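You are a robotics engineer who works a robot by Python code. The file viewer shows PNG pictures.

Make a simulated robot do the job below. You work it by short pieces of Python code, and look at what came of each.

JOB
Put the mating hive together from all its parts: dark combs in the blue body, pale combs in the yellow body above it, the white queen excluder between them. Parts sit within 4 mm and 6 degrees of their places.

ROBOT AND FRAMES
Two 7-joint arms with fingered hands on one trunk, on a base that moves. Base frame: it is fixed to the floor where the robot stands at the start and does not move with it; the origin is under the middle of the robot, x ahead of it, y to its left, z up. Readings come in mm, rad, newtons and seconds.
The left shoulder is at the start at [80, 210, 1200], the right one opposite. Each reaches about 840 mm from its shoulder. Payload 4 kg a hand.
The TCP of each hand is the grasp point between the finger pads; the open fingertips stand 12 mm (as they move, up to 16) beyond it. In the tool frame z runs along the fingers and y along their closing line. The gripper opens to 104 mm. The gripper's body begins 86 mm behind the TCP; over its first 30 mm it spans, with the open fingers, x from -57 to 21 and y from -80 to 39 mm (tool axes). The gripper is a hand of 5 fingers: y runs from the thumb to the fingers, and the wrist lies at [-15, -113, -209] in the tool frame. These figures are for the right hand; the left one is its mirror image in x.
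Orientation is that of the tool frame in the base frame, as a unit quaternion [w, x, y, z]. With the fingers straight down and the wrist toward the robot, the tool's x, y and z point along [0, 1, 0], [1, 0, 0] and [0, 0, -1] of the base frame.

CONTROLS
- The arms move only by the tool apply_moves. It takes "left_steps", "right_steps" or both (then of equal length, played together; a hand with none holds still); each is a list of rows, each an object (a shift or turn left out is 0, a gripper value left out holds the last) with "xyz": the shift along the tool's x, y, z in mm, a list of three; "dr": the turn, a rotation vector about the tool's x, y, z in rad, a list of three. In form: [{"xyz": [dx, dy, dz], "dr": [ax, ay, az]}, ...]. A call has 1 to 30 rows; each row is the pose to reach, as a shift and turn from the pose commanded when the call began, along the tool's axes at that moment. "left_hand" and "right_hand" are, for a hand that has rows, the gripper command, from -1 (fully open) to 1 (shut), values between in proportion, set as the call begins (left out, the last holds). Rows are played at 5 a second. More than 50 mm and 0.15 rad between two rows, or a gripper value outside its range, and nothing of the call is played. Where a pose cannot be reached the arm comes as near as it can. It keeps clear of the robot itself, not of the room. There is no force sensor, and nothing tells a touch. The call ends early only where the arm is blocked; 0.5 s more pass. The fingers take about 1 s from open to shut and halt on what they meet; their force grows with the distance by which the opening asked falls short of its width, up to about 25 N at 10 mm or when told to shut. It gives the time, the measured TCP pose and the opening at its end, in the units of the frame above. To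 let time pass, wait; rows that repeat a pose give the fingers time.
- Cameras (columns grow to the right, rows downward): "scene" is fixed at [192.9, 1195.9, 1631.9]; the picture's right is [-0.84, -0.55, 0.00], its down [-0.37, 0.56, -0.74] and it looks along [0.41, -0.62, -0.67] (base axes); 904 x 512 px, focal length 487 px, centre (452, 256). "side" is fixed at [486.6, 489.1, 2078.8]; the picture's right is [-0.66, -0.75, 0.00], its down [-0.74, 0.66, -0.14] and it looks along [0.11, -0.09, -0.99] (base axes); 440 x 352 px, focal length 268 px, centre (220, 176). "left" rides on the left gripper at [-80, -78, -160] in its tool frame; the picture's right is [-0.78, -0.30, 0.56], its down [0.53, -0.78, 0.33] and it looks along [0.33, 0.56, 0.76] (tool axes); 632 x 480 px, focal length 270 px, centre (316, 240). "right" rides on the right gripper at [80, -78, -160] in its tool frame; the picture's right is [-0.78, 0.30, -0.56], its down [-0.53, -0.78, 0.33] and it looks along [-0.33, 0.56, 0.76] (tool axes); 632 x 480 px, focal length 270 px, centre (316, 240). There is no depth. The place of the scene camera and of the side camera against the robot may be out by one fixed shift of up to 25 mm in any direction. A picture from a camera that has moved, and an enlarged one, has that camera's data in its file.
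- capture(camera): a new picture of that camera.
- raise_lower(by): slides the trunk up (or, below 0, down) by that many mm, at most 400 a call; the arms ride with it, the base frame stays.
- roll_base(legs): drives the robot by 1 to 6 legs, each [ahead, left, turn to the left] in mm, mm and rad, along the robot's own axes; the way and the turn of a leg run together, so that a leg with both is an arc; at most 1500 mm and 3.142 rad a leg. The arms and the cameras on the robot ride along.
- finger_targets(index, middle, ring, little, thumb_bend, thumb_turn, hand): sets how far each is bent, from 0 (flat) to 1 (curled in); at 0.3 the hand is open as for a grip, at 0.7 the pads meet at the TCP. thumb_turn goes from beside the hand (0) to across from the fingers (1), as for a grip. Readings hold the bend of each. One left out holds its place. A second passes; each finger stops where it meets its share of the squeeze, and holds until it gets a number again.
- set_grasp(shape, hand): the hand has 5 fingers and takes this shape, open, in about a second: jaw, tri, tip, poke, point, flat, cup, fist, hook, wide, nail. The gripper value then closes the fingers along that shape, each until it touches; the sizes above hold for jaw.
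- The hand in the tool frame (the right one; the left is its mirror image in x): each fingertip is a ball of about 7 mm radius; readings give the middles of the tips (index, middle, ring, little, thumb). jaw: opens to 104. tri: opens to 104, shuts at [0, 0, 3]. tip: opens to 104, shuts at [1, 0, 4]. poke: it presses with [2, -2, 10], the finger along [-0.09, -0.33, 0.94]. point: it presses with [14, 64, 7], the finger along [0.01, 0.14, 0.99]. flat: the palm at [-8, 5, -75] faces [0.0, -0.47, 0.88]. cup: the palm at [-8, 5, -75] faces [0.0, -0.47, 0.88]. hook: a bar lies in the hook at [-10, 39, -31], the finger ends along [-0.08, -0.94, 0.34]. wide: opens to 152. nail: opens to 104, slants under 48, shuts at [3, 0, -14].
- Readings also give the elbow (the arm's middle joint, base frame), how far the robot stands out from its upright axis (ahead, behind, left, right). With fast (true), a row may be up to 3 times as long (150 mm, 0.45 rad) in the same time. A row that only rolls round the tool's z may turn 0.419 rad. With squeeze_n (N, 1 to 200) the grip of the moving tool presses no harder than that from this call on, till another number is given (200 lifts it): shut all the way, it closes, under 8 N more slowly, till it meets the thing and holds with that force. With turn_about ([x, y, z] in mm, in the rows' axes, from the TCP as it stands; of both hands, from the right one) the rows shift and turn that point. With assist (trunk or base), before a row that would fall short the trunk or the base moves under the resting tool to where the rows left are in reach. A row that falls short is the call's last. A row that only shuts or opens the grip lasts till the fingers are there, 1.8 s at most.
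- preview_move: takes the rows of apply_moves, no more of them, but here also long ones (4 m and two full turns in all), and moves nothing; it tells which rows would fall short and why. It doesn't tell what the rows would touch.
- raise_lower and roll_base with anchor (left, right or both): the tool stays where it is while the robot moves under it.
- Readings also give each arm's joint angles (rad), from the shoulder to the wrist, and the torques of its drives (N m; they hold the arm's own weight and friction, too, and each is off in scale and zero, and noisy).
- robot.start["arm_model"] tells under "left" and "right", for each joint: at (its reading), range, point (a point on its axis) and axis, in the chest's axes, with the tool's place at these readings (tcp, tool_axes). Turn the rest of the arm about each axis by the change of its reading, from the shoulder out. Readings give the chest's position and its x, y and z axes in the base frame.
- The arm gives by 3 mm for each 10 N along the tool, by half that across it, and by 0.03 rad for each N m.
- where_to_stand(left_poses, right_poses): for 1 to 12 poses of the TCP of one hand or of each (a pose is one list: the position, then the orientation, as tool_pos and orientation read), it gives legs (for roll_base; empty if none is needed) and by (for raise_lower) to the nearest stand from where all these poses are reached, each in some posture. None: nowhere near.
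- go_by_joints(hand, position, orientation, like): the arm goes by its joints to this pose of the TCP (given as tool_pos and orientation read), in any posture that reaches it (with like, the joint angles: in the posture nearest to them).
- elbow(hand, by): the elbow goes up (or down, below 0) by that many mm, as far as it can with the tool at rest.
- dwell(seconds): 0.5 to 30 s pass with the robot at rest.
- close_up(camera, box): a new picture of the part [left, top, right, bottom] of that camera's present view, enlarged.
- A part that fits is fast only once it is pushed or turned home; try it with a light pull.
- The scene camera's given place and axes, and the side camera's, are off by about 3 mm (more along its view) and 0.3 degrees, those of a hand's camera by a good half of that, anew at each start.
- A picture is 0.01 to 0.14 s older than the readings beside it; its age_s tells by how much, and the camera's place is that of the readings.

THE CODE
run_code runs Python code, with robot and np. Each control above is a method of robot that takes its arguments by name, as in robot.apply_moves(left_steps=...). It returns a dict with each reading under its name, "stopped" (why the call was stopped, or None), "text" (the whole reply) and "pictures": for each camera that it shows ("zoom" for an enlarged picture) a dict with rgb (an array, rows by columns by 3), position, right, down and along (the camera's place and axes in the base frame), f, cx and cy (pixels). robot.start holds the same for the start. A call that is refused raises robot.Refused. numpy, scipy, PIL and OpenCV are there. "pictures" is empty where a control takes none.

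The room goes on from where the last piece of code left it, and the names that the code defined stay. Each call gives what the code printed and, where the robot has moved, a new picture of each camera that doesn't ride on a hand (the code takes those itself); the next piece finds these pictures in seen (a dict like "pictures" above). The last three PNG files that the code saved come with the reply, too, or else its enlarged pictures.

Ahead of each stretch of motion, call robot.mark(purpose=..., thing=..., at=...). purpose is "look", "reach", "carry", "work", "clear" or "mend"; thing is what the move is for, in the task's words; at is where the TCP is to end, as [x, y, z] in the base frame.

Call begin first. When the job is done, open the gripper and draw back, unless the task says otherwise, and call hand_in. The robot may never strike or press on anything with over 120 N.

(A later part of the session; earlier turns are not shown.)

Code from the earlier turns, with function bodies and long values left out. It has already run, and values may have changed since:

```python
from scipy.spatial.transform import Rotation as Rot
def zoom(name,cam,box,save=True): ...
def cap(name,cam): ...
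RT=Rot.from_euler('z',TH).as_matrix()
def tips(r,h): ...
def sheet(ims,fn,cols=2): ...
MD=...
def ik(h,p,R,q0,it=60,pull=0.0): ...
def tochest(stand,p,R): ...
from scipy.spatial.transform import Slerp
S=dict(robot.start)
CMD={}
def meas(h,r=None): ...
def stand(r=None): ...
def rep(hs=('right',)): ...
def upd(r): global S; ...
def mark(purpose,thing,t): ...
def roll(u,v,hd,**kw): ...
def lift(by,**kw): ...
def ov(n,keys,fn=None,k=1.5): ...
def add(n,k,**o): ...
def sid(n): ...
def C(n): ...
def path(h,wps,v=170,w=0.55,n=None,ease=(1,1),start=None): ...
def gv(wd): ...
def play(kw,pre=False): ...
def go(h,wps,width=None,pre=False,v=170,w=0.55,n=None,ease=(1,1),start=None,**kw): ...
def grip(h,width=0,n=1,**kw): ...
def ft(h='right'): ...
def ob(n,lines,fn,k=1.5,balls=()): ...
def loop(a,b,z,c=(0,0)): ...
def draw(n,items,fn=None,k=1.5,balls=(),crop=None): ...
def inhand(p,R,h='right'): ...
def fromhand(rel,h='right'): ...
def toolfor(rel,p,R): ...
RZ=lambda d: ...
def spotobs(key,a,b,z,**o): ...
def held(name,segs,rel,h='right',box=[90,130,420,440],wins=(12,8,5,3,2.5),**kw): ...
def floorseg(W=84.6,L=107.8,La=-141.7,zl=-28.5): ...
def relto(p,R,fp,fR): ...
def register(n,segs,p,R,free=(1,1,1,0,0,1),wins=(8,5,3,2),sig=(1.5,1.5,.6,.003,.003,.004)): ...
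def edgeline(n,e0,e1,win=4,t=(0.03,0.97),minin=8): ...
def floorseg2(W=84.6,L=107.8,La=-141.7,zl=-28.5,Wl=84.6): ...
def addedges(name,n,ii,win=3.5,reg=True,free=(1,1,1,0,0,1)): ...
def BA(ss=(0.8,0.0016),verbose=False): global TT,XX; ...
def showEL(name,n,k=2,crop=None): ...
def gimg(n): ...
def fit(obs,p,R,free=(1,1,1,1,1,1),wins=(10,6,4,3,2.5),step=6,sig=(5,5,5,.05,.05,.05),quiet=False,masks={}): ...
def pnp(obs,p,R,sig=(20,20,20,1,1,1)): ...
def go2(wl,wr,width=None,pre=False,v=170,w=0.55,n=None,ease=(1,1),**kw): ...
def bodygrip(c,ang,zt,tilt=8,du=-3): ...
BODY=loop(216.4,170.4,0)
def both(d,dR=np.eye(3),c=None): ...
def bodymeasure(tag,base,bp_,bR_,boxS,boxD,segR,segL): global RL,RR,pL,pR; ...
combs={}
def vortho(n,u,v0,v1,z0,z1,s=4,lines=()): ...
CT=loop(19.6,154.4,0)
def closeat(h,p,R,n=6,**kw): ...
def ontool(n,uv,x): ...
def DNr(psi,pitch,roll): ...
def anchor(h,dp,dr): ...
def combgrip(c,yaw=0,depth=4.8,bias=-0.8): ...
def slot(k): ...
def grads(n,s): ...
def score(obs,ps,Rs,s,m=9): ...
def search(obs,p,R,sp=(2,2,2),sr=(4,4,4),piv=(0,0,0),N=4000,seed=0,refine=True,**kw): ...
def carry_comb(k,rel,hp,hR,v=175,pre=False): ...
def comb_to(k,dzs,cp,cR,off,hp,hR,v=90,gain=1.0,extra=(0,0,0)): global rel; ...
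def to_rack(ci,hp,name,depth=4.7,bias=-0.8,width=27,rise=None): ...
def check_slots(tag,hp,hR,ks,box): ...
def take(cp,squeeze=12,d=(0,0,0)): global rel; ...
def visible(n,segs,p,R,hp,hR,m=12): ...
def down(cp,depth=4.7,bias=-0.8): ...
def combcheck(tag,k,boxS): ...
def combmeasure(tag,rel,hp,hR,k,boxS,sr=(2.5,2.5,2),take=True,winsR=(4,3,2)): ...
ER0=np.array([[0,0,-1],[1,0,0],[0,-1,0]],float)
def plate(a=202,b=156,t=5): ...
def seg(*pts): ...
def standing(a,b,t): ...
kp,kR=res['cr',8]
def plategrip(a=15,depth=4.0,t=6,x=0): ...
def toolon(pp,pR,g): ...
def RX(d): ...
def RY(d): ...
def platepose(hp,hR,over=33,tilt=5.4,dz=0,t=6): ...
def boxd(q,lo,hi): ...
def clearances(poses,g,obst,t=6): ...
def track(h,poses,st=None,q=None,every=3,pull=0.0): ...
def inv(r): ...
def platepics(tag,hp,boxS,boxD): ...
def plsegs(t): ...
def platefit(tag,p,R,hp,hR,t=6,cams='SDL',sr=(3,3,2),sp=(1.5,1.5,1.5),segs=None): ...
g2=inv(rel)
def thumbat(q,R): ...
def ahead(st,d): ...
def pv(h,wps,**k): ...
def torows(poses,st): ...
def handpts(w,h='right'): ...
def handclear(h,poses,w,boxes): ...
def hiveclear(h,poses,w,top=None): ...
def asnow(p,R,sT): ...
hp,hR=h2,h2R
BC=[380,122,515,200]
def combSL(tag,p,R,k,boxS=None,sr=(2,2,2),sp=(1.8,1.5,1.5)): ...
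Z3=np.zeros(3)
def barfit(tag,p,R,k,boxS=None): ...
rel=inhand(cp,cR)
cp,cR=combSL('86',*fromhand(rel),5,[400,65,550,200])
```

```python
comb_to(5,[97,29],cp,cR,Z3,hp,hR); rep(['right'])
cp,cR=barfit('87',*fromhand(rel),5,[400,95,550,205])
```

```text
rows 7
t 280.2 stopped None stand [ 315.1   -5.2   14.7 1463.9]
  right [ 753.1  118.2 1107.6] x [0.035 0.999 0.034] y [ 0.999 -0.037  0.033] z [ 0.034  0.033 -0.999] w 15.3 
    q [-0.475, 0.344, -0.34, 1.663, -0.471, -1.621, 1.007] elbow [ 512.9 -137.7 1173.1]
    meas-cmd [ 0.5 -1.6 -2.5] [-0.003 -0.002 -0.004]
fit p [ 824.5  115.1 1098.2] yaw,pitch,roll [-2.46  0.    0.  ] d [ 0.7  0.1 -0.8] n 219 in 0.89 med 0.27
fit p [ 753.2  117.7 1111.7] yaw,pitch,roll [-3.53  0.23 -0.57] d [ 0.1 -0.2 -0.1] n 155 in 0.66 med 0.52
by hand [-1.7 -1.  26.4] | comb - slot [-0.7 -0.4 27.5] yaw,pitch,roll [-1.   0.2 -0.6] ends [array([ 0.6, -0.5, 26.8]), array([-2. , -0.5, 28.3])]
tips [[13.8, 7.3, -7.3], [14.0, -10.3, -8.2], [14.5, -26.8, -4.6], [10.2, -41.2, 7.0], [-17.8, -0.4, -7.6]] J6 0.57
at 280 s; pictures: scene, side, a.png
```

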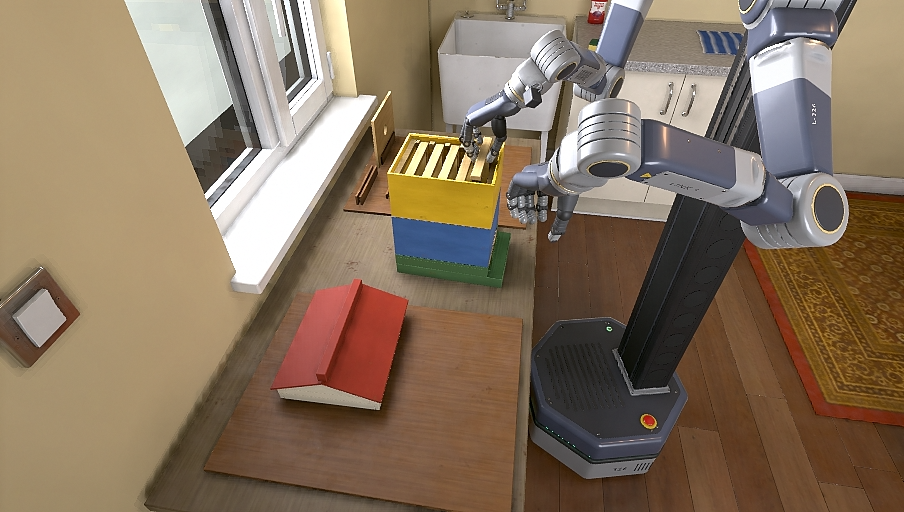

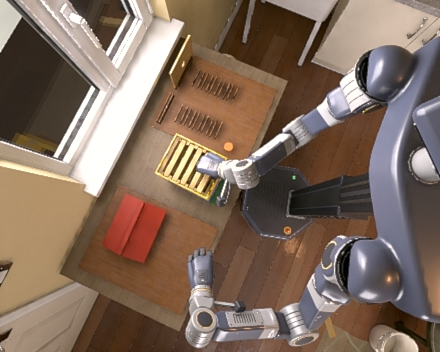

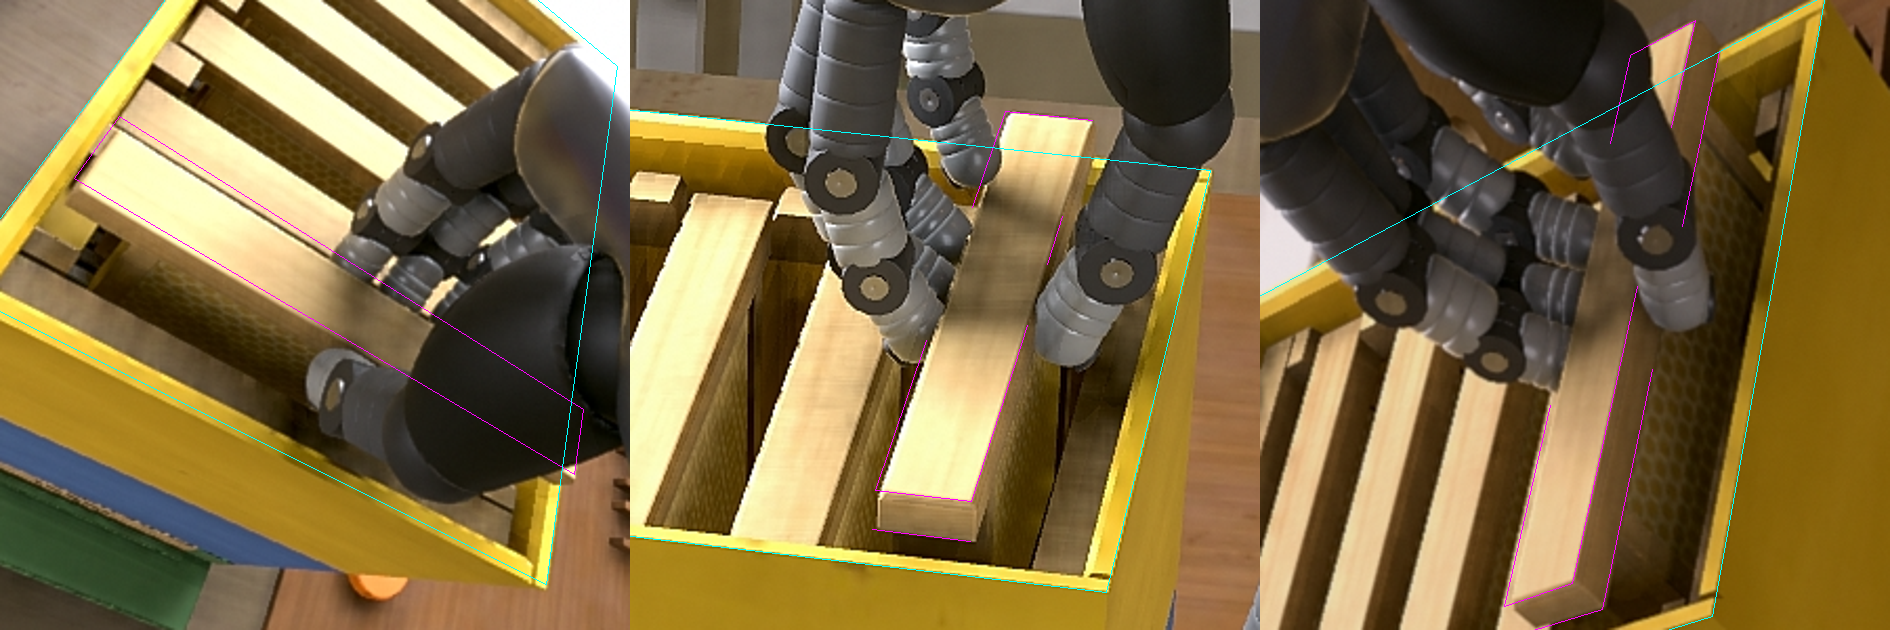

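```python
rel=inhand(cp,cR);p,R=CMD['right'];go('right',[(p+[1.1,0.3,-8.3],RZ(0.9)@R)],v=30,start=CMD['right'],n=2);rep(['right'])
cp,cR=barfit('88',*fromhand(rel),5,[400,95,550,205])
```

```text
rows 2
t 281.0 stopped None stand [ 315.1   -5.2   14.7 1463.9]
  right [ 753.2  121.1 1100.5] x [0.021 0.999 0.031] y [ 0.999 -0.022  0.032] z [ 0.033  0.03  -0.999] w 15.3 
    q [-0.471, 0.332, -0.342, 1.649, -0.468, -1.592, 1.004] elbow [ 509.2 -143.3 1172. ]
    meas-cmd [-0.5  1.  -1.3] [-0.006 -0.001 -0.005]
fit p [ 824.4  115.1 1098.3] yaw,pitch,roll [-2.47  0.    0.  ] d [ 0.6  0.1 -0.7] n 219 in 0.86 med 0.27
fit p [ 753.3  118.4 1103.7] yaw,pitch,roll [-2.53  1.2  -0.64] d [ 0.2 -0.5 -0.2] n 133 in 0.7 med 0.53
by hand [-0.7  2.5 20.4] | comb - slot [-0.6  0.3 19.5] yaw,pitch,roll [ 0.   1.2 -0.6] ends [array([-0.8,  0.2, 18.6]), array([-0.8,  0.2, 20.3])]
tips [[13.9, 9.4, -6.1], [14.0, -8.1, -7.0], [14.4, -24.6, -3.4], [9.9, -39.0, 8.2], [-17.8, 1.9, -6.9]] J6 0.59
at 281 s; pictures: scene, side, a.png
```

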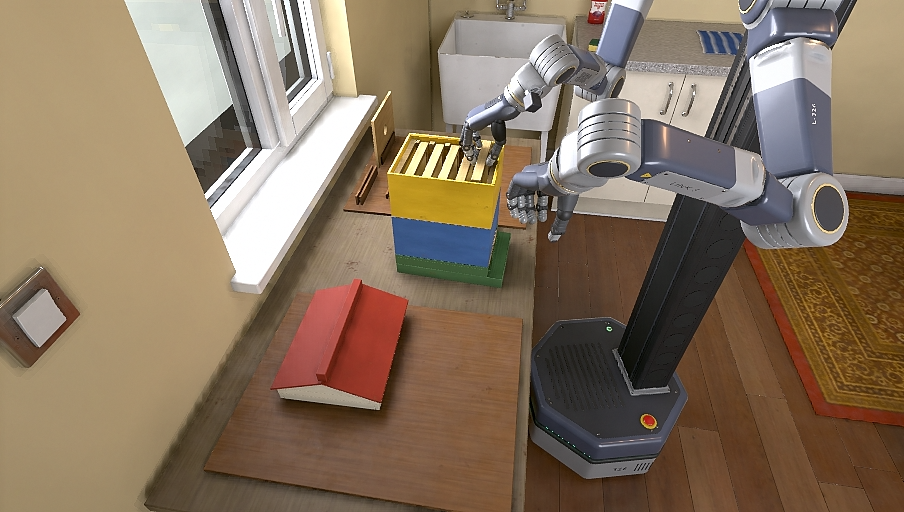

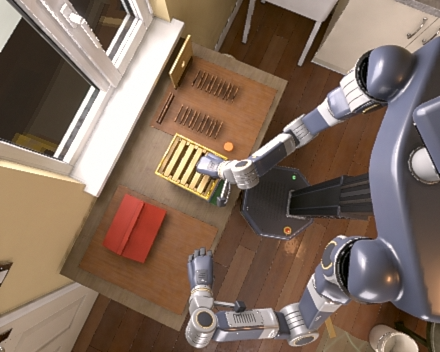

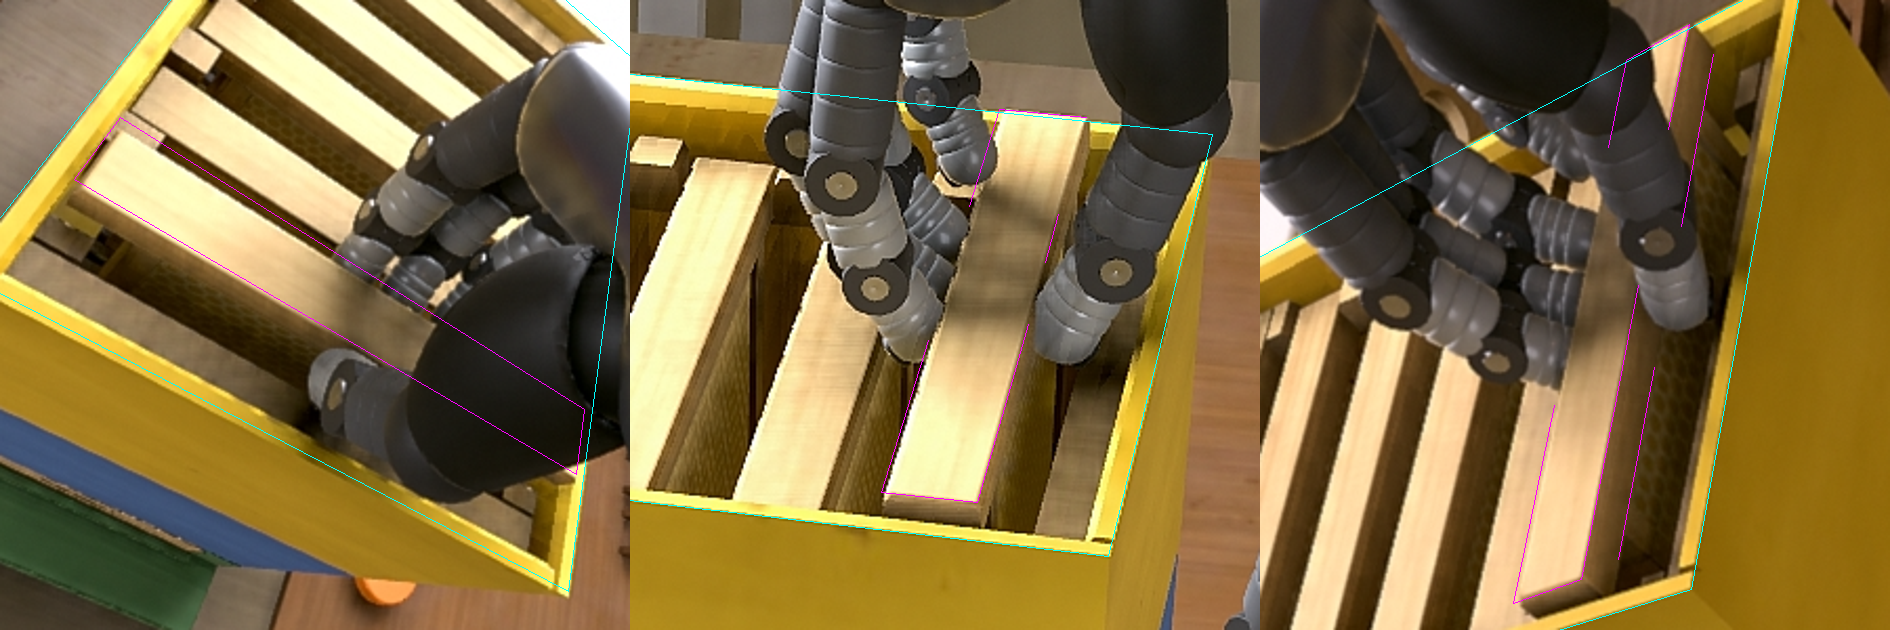

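```python
mark('clear','pale comb 5',meas('right')[0]+[0,0,30]); grip('right',width=25,n=2); rep(['right']); print(S['right_joint torques'])
check_slots('89',hp,hR,[1,2,3,4,5],BC)
zoom('R89','right',[60,70,420,450]);draw('R89',[(CT,slot(5),hR),(BODY,hp,hR)],'d.png',k=1.3)
```

```text
t 282.2 stopped None stand [ 315.1   -5.2   14.7 1463.9]
  right [ 753.2  121.2 1101. ] x [0.021 0.999 0.031] y [ 0.999 -0.022  0.032] z [ 0.033  0.03  -0.999] w 24.3 
    q [-0.471, 0.332, -0.342, 1.651, -0.468, -1.592, 1.002] elbow [ 509.2 -143.3 1172. ]
    meas-cmd [-0.4  1.1 -0.8] [-0.006 -0.001 -0.005]
[-0.79, 9.45, 1.12, 4.58, -0.65, 0.46, 0.08]
at 282 s; pictures: scene, side, e.png, d.png
```

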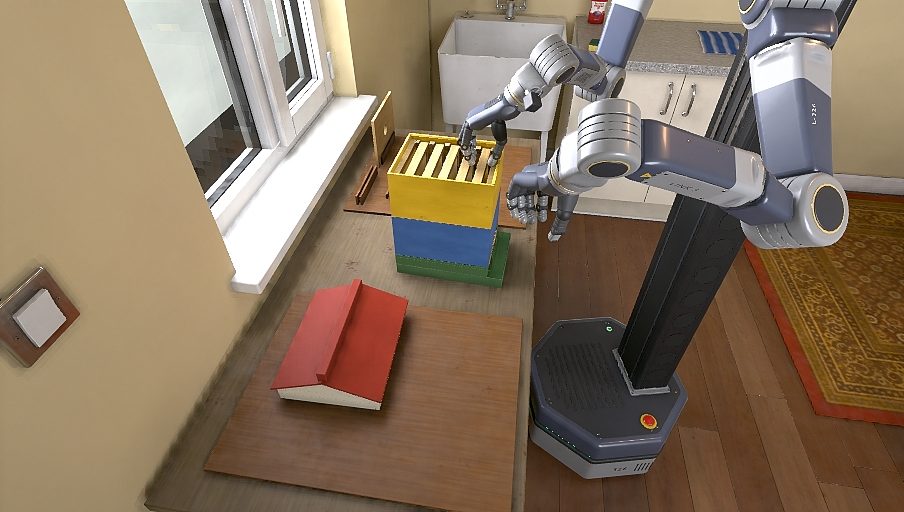

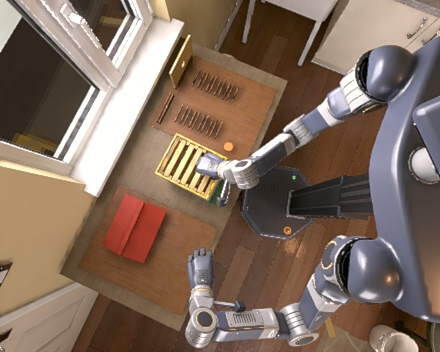

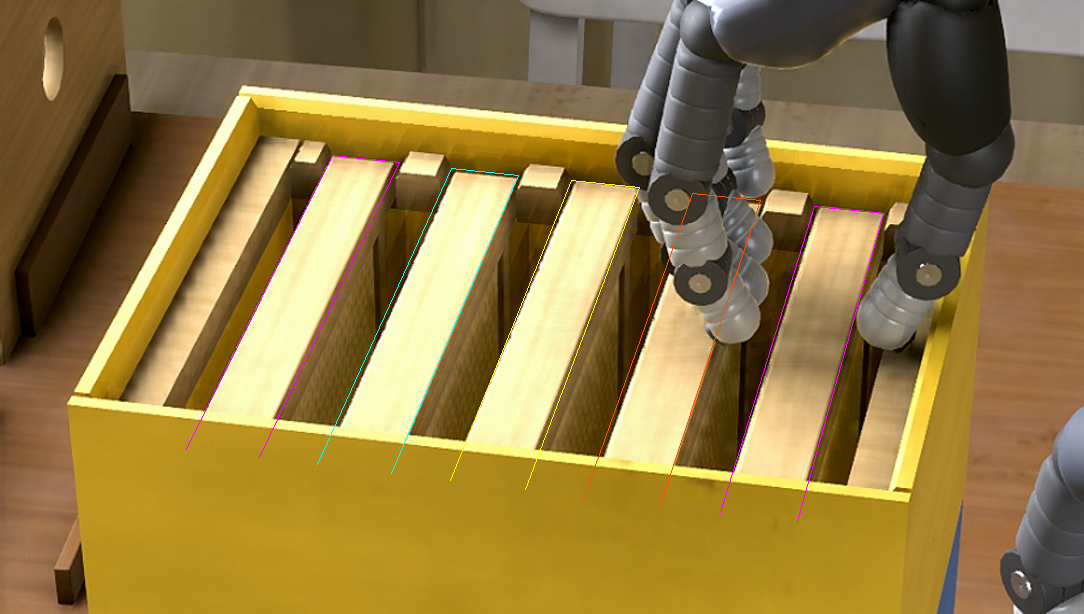

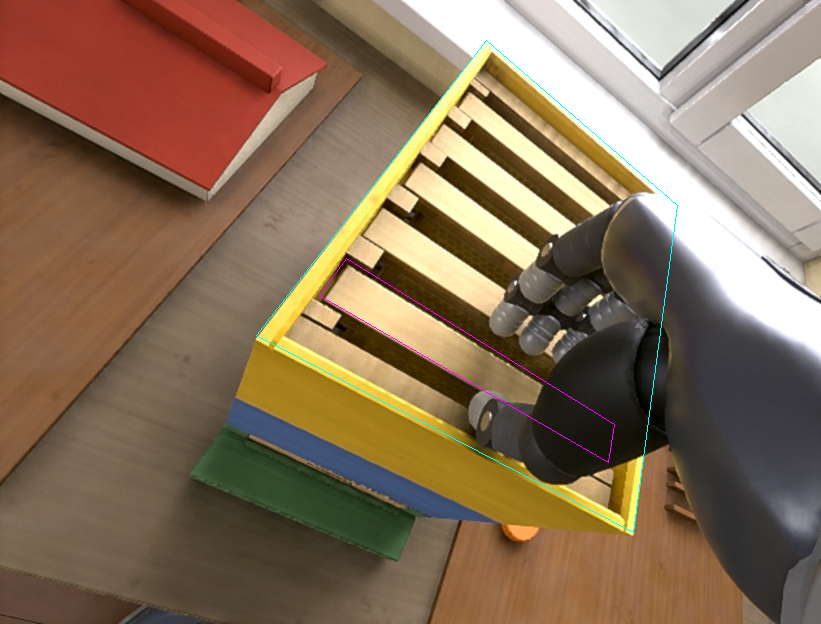

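```python
gK=plategrip(a=15,depth=5.5,t=8);pkK=toolon(kp,ER0,gK);print(pkK[0])
gK2=(gK[0],Rot.from_rotvec(np.radians([0,0,0])).as_matrix()@g2[1])
layK=toolon(*platepose(hp,hR,37,5.6,0,8),gK2);preK=toolon(*platepose(hp,hR,37,6,50,8),gK2)
pushK=(layK[0]+[5,10,-18],hR@RX(-24)@hR.T@layK[1])
sl=Slerp([0,1],Rot.from_matrix([pkK[1],preK[1]]))
wK=[(pkK[0]+[0,0,45],pkK[1]),(np.array([1040,-290,1095.]),sl(0.15).as_matrix()),(np.array([950,-200,1170.]),sl(0.55).as_matrix()),(np.array([865,-75,1190.]),sl(0.92).as_matrix()),preK,layK,pushK]
posesK,_=path('right',wK,v=150,w=0.5,start=pkK)
def margins(h,poses,st,q):
    lo,hi=MD[h]['rng'].T;out=[]
    for p,R in poses:
        pc,Rc=tochest(st,p,R);q,e,er,ps=ik(h,pc,Rc,q,40);out.append(np.r_[q,e,ps[3]])
    return np.array(out)
q0=np.array([0.33,1.0,-0.2,0.65,0.37,-0.98,0.08])
for hd in (15,25,35,45,55):
    for v in (-100,-160,-220,-280):
        o=margins('right',[pkK]+posesK[::2],np.array([316,v,hd,1463.]),q0)
        print(hd,v,'pick J4',round(o[0,3],2),'e',round(o[:,7].max(),1),'J6min',round(o[:,5].min(),2),'J4max',round(o[:,3].max(),2),'J7max',round(o[:,6].max(),2),'end q',np.round(o[-3,:7],2),'elbow',np.round(o[-3,8:]))
```

```text
[1099.816 -333.328  978.358]
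15 -100 pick J4 0.03 e 53.0 J6min -1.66 J4max 1.74 J7max 2.34 end q [-0.01  0.09 -0.09  1.61  0.69 -1.11  2.07] elbow [  86. -213. -301.]
15 -160 pick J4 0.03 e 36.2 J6min -1.59 J4max 1.68 J7max 2.47 end q [-0.2   0.18 -0.08  1.52  0.59 -1.    2.22] elbow [ 111. -206. -299.]
15 -220 pick J4 0.03 e 31.2 J6min -1.52 J4max 1.58 J7max 2.58 end q [-0.37  0.29 -0.05  1.39  0.49 -0.92  2.36] elbow [ 140. -189. -293.]
15 -280 pick J4 0.03 e 39.7 J6min -1.44 J4max 1.45 J7max 2.66 end q [-0.51  0.42 -0.03  1.22  0.41 -0.83  2.47] elbow [ 169. -161. -282.]
25 -100 pick J4 0.03 e 8.0 J6min -1.75 J4max 1.87 J7max 2.29 end q [ 0.16 -0.03 -0.03  1.73  0.71 -1.15  2.01] elbow [  50. -207. -299.]
25 -160 pick J4 0.23 e 0.0 J6min -1.68 J4max 1.82 J7max 2.45 end q [-0.04  0.05 -0.02  1.66  0.6  -1.03  2.2 ] elbow [  73. -212. -301.]
25 -220 pick J4 0.32 e 0.0 J6min -1.6 J4max 1.73 J7max 2.57 end q [-0.23  0.16  0.01  1.54  0.48 -0.94  2.36] elbow [ 105. -205. -299.]
25 -280 pick J4 0.31 e 0.0 J6min -1.53 J4max 1.61 J7max 2.66 end q [-0.39  0.29  0.05  1.39  0.38 -0.87  2.48] elbow [ 139. -185. -293.]
35 -100 pick J4 0.26 e 0.0 J6min -1.84 J4max 1.97 J7max 2.23 end q [ 0.35 -0.14  0.05  1.83  0.75 -1.19  1.93] elbow [  20. -190. -294.]
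35 -160 pick J4 0.46 e 0.0 J6min -1.76 J4max 1.93 J7max 2.41 end q [ 0.15 -0.07  0.01  1.77  0.63 -1.05  2.14] elbow [  37. -205. -298.]
35 -220 pick J4 0.55 e 0.0 J6min -1.68 J4max 1.86 J7max 2.56 end q [-0.02  0.03 -0.01  1.67  0.5  -0.96  2.33] elbow [  68. -212. -301.]
35 -280 pick J4 0.58 e 0.0 J6min -1.6 J4max 1.75 J7max 2.67 end q [-0.18  0.16  0.01  1.54  0.38 -0.89  2.49] elbow [ 106. -206. -299.]
45 -100 pick J4 0.34 e 0.0 J6min -1.94 J4max 2.04 J7max 2.14 end q [ 0.5  -0.23  0.17  1.89  0.83 -1.24  1.84] elbow [   2. -166. -288.]
45 -160 pick J4 0.55 e 0.0 J6min -1.84 J4max 2.01 J7max 2.34 end q [ 0.36 -0.18  0.07  1.86  0.7  -1.09  2.04] elbow [   9. -184. -292.]
45 -220 pick J4 0.67 e 0.0 J6min -1.75 J4max 1.97 J7max 2.52 end q [ 0.21 -0.09  0.01  1.78  0.55 -0.98  2.26] elbow [  33. -202. -297.]
45 -280 pick J4 0.72 e 0.0 J6min -1.67 J4max 1.88 J7max 2.66 end q [ 0.04  0.04 -0.    1.67  0.41 -0.91  2.46] elbow [  69. -211. -301.]
55 -100 pick J4 0.28 e 0.0 J6min -2.01 J4max 2.07 J7max 2.23 end q [-0.05 -0.46  0.78  1.92  1.06 -1.06  1.92] elbow [ -68. -205. -263.]
55 -160 pick J4 0.55 e 0.0 J6min -1.94 J4max 2.07 J7max 2.25 end q [ 0.5  -0.27  0.21  1.92  0.8  -1.13  1.94] elbow [  -8. -160. -284.]
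55 -220 pick J4 0.7 e 0.0 J6min -1.83 J4max 2.04 J7max 2.44 end q [ 0.39 -0.19  0.09  1.87  0.64 -1.01  2.16] elbow [   7. -181. -291.]
55 -280 pick J4 0.78 e 0.0 J6min -1.74 J4max 1.98 J7max 2.6 end q [ 0.25 -0.08  0.03  1.78  0.47 -0.93  2.37] elbow [  36. -200. -298.]
at 282 s; pictures: none, as the robot has not moved
```

```python
stK=np.array([314,-220,35,1463.])
Ht=asnow(pkK[0]+[0,0,38],pkK[1],stK);print(Ht[0])
tp,tR=meas('right');sl=Slerp([0,1],Rot.from_matrix([tR,Ht[1]]))
wr=[(tp+[0,0,26],tR),(np.array([805,0,1140.]),sl(0.25).as_matrix()),(np.array([940,-270,1065.]),sl(0.8).as_matrix()),Ht]
pr,_=path('right',wr,v=210,w=0.6);print(hiveclear('right',pr,30))
mark('reach','crown board',pkK[0])
go('right',wr,v=210,w=0.6,pre=True)
go('right',wr,v=210,w=0.6,width=32);rep(['right'])
if not S['stopped']:
    roll(*stK[:3]);rep(['left','right'])
topK,leftK,rightK,endsK=standing(202,156,8)
zoom('R90','right',[60,70,420,450]);zoom('S90','scene',[345,65,425,175]);cap('L90','left')
k2,k2R=fit({'R90':topK+leftK[:1]+endsK[:1]},kp,kR,free=(1,1,1,0,0,1),wins=(6,4,3,2),sig=(2,2,1,.01,.01,.01))
sheet([draw('R90',[(plate(t=8),k2,k2R)],None,k=1.2,balls=list(tips(S,'right'))),draw('L90',[(BODY,hp,hR)],None,k=1.2)],'a.png',2)
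print(np.round((tips(S,'right')@RT-k2)@k2R+[0,78,4],1).tolist())
```

```text
[1012.76  -384.179 1016.358]
[9, 23, 26, 29, 47, 75, 105, 137, 169, 201, 231, 251, 274, 297, 322, 342, 352]
rows 17
every row is in reach
right fingertips at the last pose, as now bent (base frame): [[1101.0, 79.0, 1012.0], [1102.0, 63.0, 1007.0], [1105.0, 46.0, 1007.0], [1108.0, 29.0, 1015.0], [1062.0, 69.0, 1011.0]]
rows 17
t 286.7 stopped None stand [ 315.1   -5.2   14.7 1464.2]
  right [1016.2 -384.2 1012.5] x [0.331 0.907 0.261] y [ 0.94  -0.342 -0.004] z [ 0.086  0.247 -0.965] w 31.2 
    q [0.623, 0.757, 0.255, 0.693, 0.251, -0.864, -0.279] elbow [ 626.7 -255.9 1231. ]
    meas-cmd [ 0.7 -0.7 -1.3] [-0.003  0.002  0.001]
leg [ -91.732 -195.465    0.354]
t 289.0 stopped None stand [ 316.3 -224.8   35.2 1462.9]
  left [ 462.4  263.2 1166.7] x [0.664 0.748 0.002] y [ 0.748 -0.664  0.004] z [ 0.004 -0.001 -1.   ] w 31.2 
    q [1.34, 0.824, -1.096, 1.616, 1.433, -1.77, -1.222] elbow [ 162.5  186.5 1253.4]
    meas-cmd [-3.2  5.   1. ] [ 0.002 -0.001  0.002]
  right [1101.9 -329.8 1011.9] x [-0.009  0.965  0.262] y [ 1.     0.01  -0.002] z [-0.005  0.262 -0.965] w 31.2 
    q [0.625, 0.757, 0.257, 0.695, 0.253, -0.864, -0.281] elbow [ 690.9 -344.1 1230.9]
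    meas-cmd [-2.9  3.8 -1.9] [-0.002 -0.001  0.002]
fit p [1094.7 -332.1  905.9] yaw,pitch,roll [ 89.93   0.19 -90.18] d [-1.1  1.2  0.1] n 67 in 1.0 med 0.25
[[9.0, -25.9, -26.6], [-9.3, -19.8, -26.2], [-24.0, -21.0, -27.8], [-41.4, -28.7, -28.9], [2.2, -25.0, 20.4]]
at 289 s; pictures: scene, side, a.png
```

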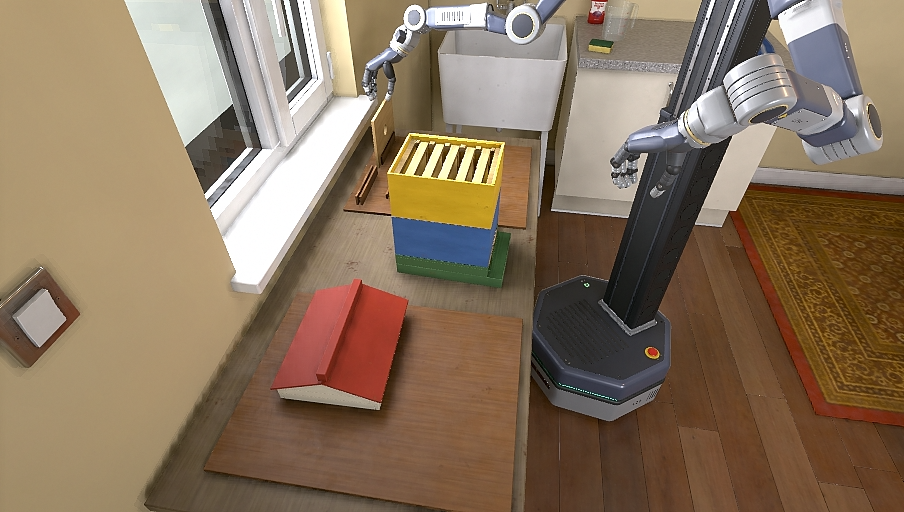

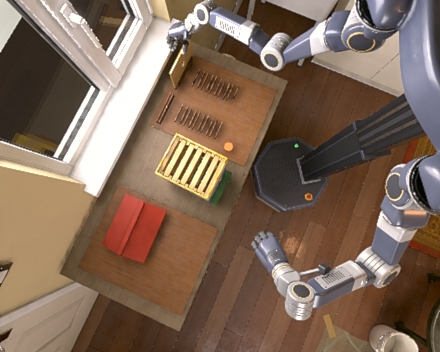

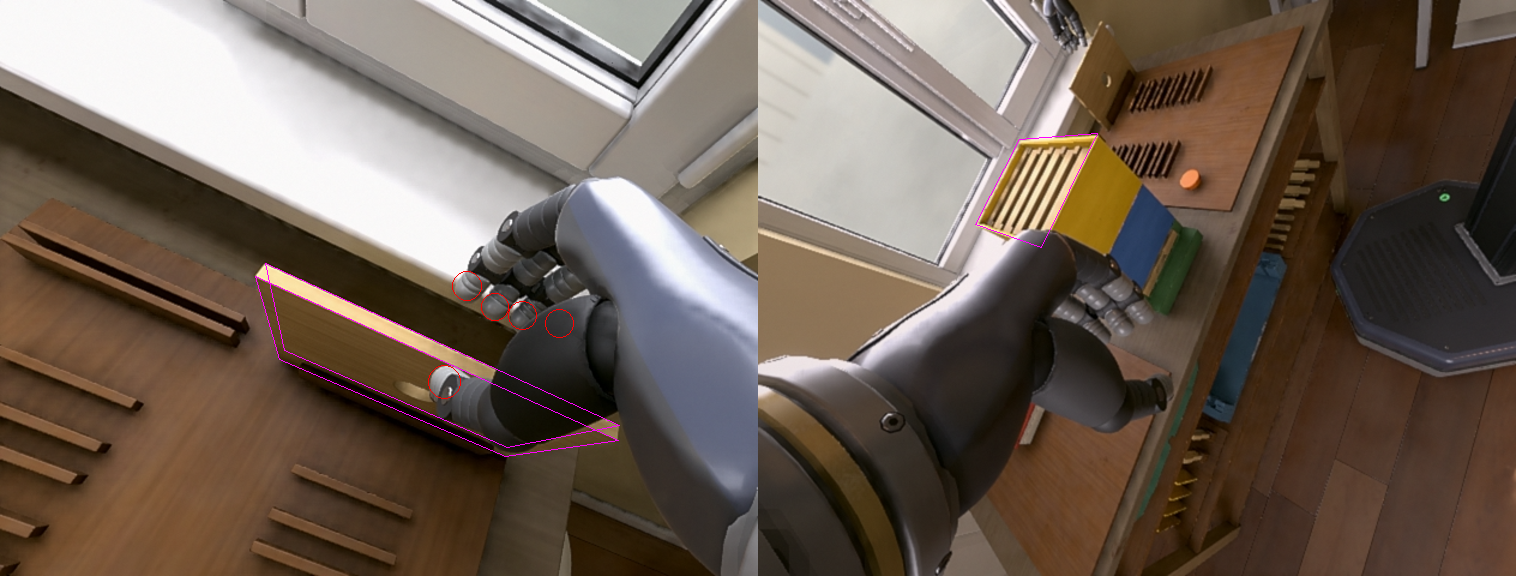

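```python
zoom('Lsh','left',[300,110,520,470]);zoom('Lsh2','left',[390,120,500,230]);zoom('Lsh3','left',[310,330,430,470])
draw('Lsh',[],'d.png',k=2,crop=(160,0,470,480));draw('Lsh2',[],'e.png',k=1.3);draw('Lsh3',[],'f.png',k=1.3)
```

```text
at 289 s; pictures: d.png, e.png, f.png
```

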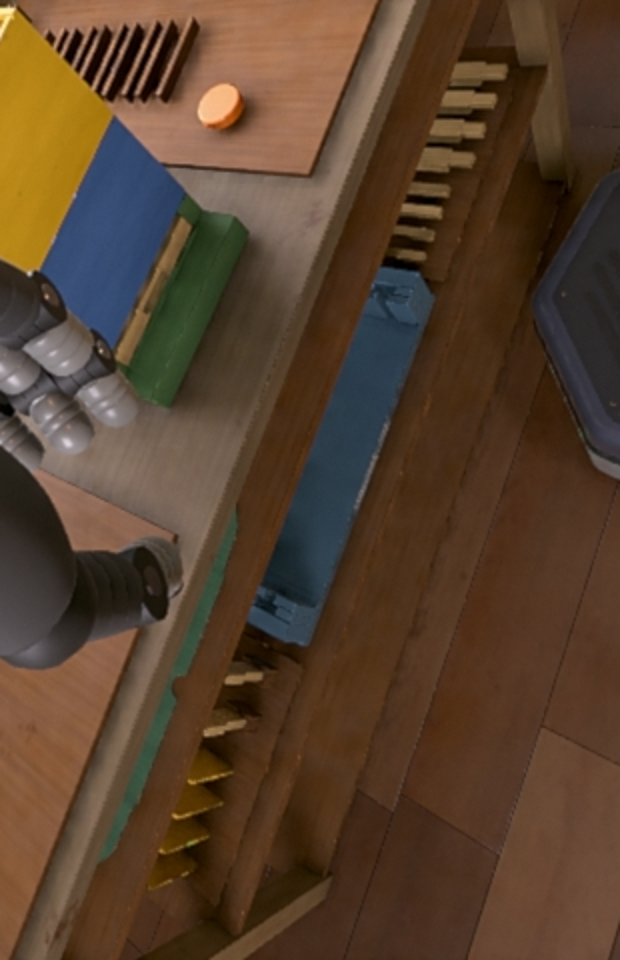

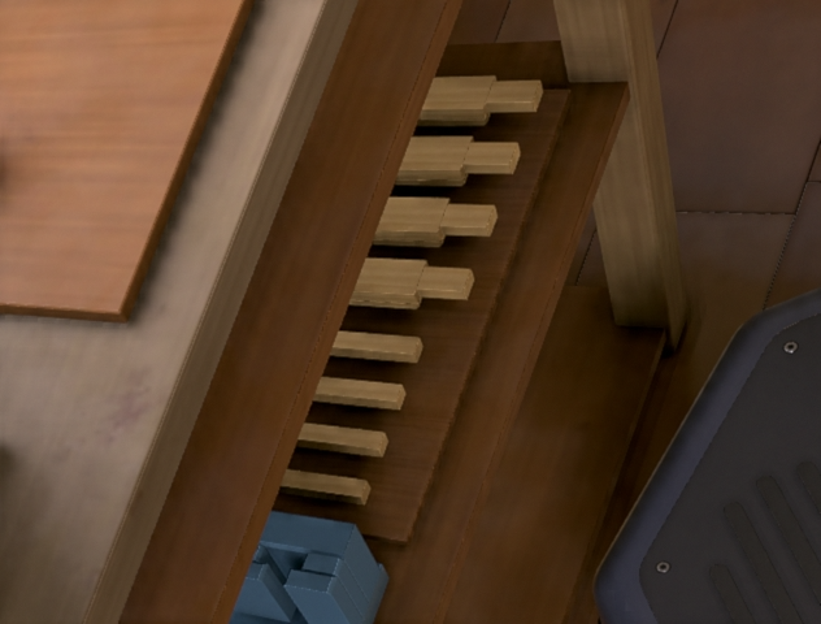

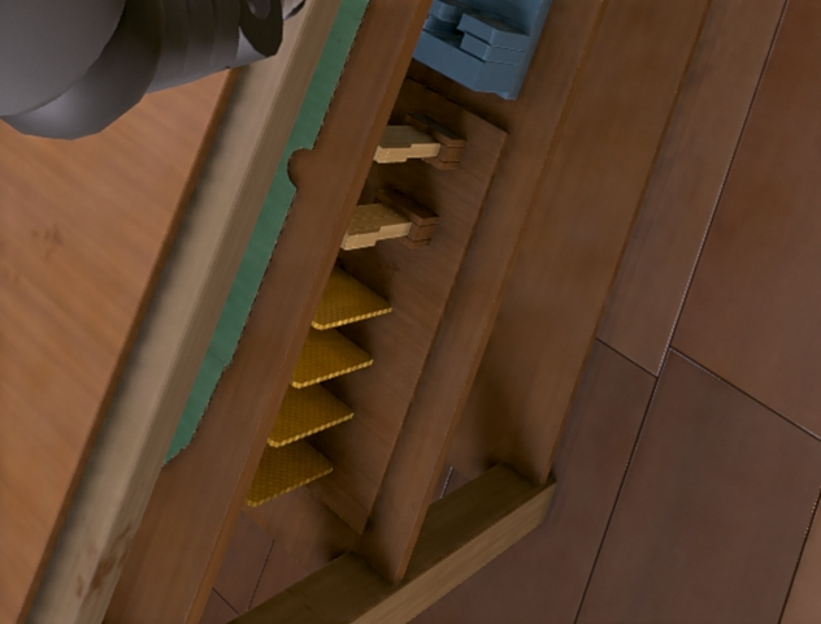

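```python
p,R=meas('right');CMD['right']=(p+[0.0,0.8,0.6],R);CMD['left']=meas('left')
pkK=toolon(k2,ER0,gK)
go('right',[(pkK[0]+[0,0,20],pkK[1]),(pkK[0]+[0,0.5,0.3],pkK[1])],v=70,start=CMD['right']);rep(['right'])
print(np.round(meas('right')[0]-pkK[0],1),np.round((tips(S,'right')@RT-k2)@k2R+[0,78,4],1).tolist())
```

```text
rows 4
t 290.2 stopped None stand [ 316.3 -224.7   35.2 1463.2]
  right [1097.3 -330.2  979.1] x [-0.002  0.966  0.259] y [ 1.     0.003 -0.004] z [-0.004  0.259 -0.966] w 31.2 
    q [0.639, 0.759, 0.264, 0.578, 0.281, -0.757, -0.337] elbow [ 689.4 -349.1 1233.7]
    meas-cmd [-1.4  1.4  0.4] [0.001 0.004 0.003]
[-1.4  1.9  0.7] [[8.6, 7.0, -21.9], [-9.7, 13.0, -21.4], [-24.4, 11.7, -22.8], [-41.8, 4.0, -23.9], [2.2, 7.7, 25.1]]
at 290 s; pictures: scene, side
```

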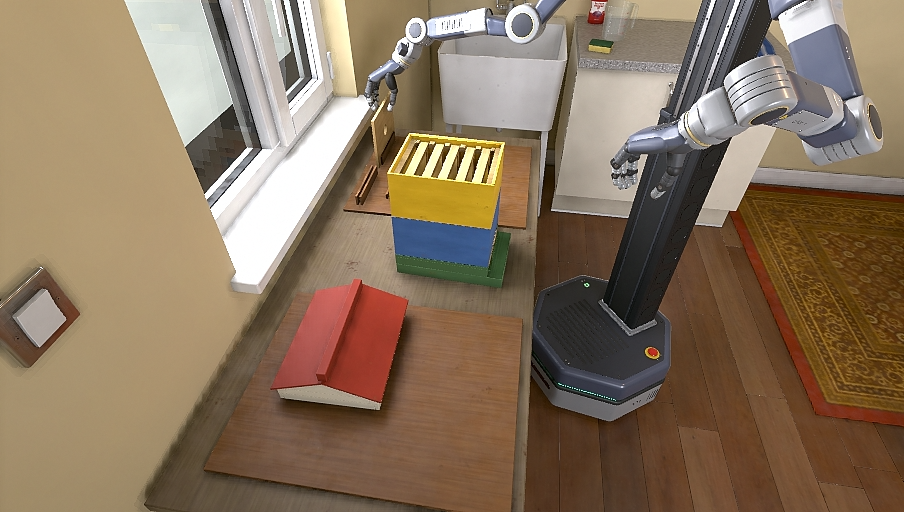

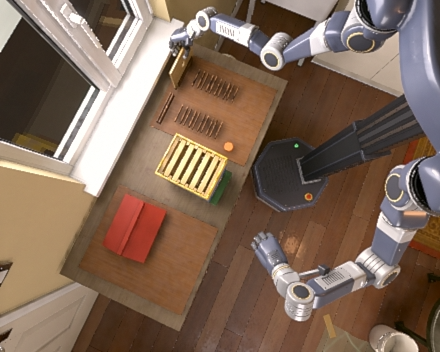

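```python
tp,tR=meas('right');closeat('right',tp+[0.8,0,0],tR,n=5,squeeze_n=25);rep(['right'])
zoom('R91','right',[60,70,420,450]);zoom('S91','scene',[345,65,425,175])
k3,k3R=fit({'R91':topK+leftK[:1]+endsK[:1],'S91':leftK+seg([101,-78,0],[30,-78,0])+seg([101,-78,-8],[30,-78,-8])+rightK},k2,ER0,wins=(5,3,2),sig=(2,1,1,.02,.02,.02))
rel=inhand(k3,k3R)
sheet([draw('R91',[(plate(t=8),k3,k3R)],None,k=1.2,balls=list(tips(S,'right'))),draw('S91',[(plate(t=8),k3,k3R)],None,k=1.15,crop=(200,0,700,512))],'a.png',2)
print(np.round((tips(S,'right')@RT-k3)@k3R+[0,78,4],1).tolist(),S['right_joint torques'])
```

```text
t 292.5 stopped None stand [ 316.3 -224.7   35.3 1463.2]
  right [1100.7 -331.7  978.1] x [-0.005  0.965  0.261] y [ 1.     0.006 -0.004] z [-0.006  0.261 -0.965] w 0.8 
    q [0.642, 0.766, 0.264, 0.565, 0.286, -0.756, -0.346] elbow [ 694.7 -347.1 1234.3]
    meas-cmd [ 1.2 -0.1 -0.6] [0.002 0.004 0.006]
fit p [1093.7 -331.1  906.1] yaw,pitch,roll [ 89.71  -0.21 -90.9 ] d [-1.1  1.   0.2] n 164 in 0.95 med 0.24
[[5.8, 7.2, -9.3], [-10.1, 12.8, -8.6], [-27.3, 15.1, -9.5], [-45.2, 5.8, -8.8], [0.5, 8.9, 7.7]] [0.38, 14.86, 0.83, 5.7, 0.4, 0.72, 0.18]
at 292 s; pictures: scene, side, a.png
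```

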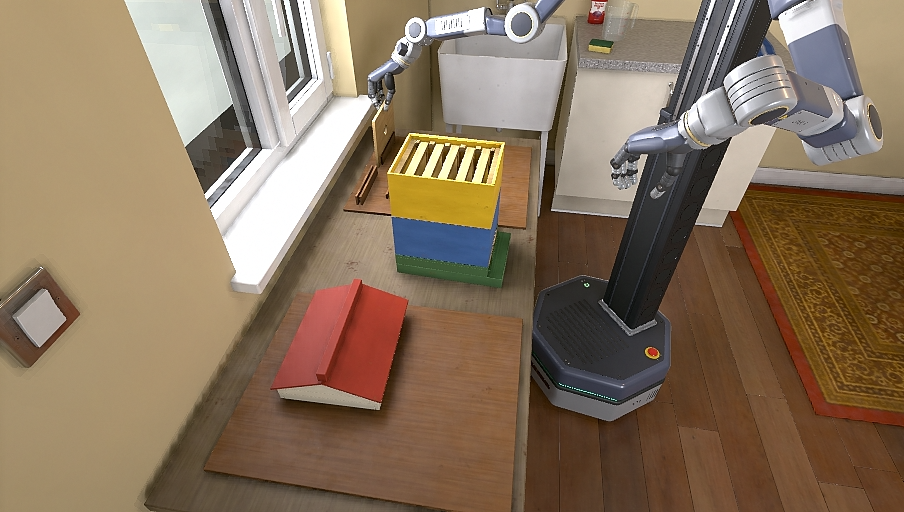

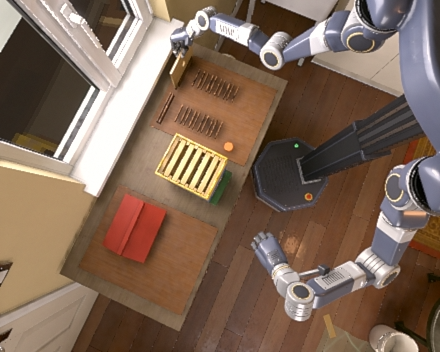

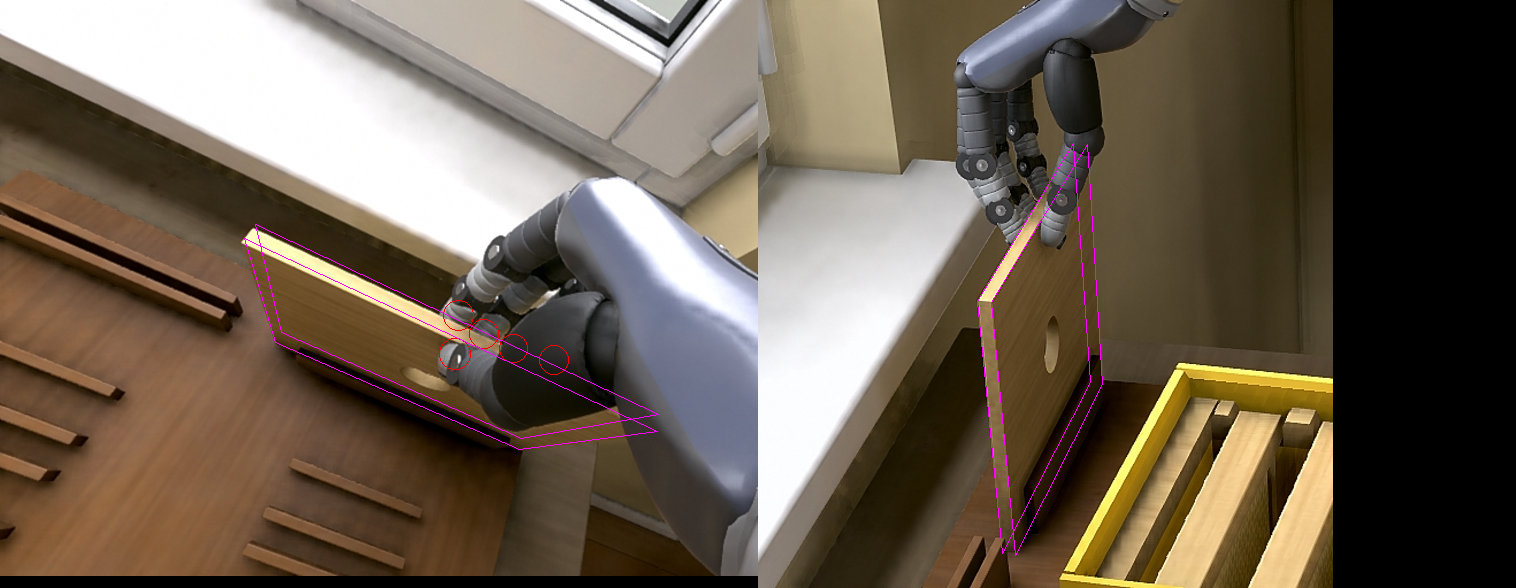

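```python
tp,tR=meas('right');mark('carry','crown board',layK[0])
go('right',[(tp+[0,0,42],tR),(tp+[-14,10,95],tR)],v=130);rep(['right'])
zoom('R92','right',[60,70,420,450]);zoom('S92','scene',[335,35,425,165])
p,R=fromhand(rel)
k3,k3R=search({'R92':topK+leftK[:1]+endsK[:1],'S92':leftK+seg([101,-78,0],[30,-78,0])+seg([101,-78,-8],[30,-78,-8])+seg([101,78,0],[-101,78,0],[-101,-30,0])},p,R,sp=(1,1,1),sr=(2,6,4),piv=(0,-69,-4))
sheet([draw('R92',[(plate(t=8),k3,k3R)],None,k=1.2,balls=list(tips(S,'right'))),draw('S92',[(plate(t=8),k3,k3R)],None,k=1.15,crop=(200,0,700,512))],'a.png',2)
print(np.round((tips(S,'right')@RT-k3)@k3R+[0,78,4],1).tolist(),S['right_joint torques'])
```

```text
rows 6
t 294.0 stopped None stand [ 316.3 -224.7   35.2 1463.2]
  right [1085.7 -322.9 1073.5] x [0.004 0.966 0.258] y [ 1.    -0.003 -0.002] z [-0.001  0.258 -0.966] w 1.1 
    q [0.583, 0.7, 0.244, 0.991, 0.201, -1.079, -0.157] elbow [ 680.3 -335.3 1221.1]
    meas-cmd [ 0.6 -1.6 -0.2] [-0.     0.002 -0.003]
fit p [1076.1 -320.9 1001.3] yaw,pitch,roll [ 84.01   1.74 -88.43] d [0.  0.  0.1] n 208 in 0.91 med 0.22
[[7.2, 7.1, -9.4], [-12.4, 12.4, -9.3], [-28.4, 13.6, -9.8], [-47.3, 4.6, -10.0], [-1.8, 7.2, 9.0]] [0.23, 15.51, 0.12, 5.68, 0.64, 0.82, -0.04]
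at 294 s; pictures: scene, side, a.png
```

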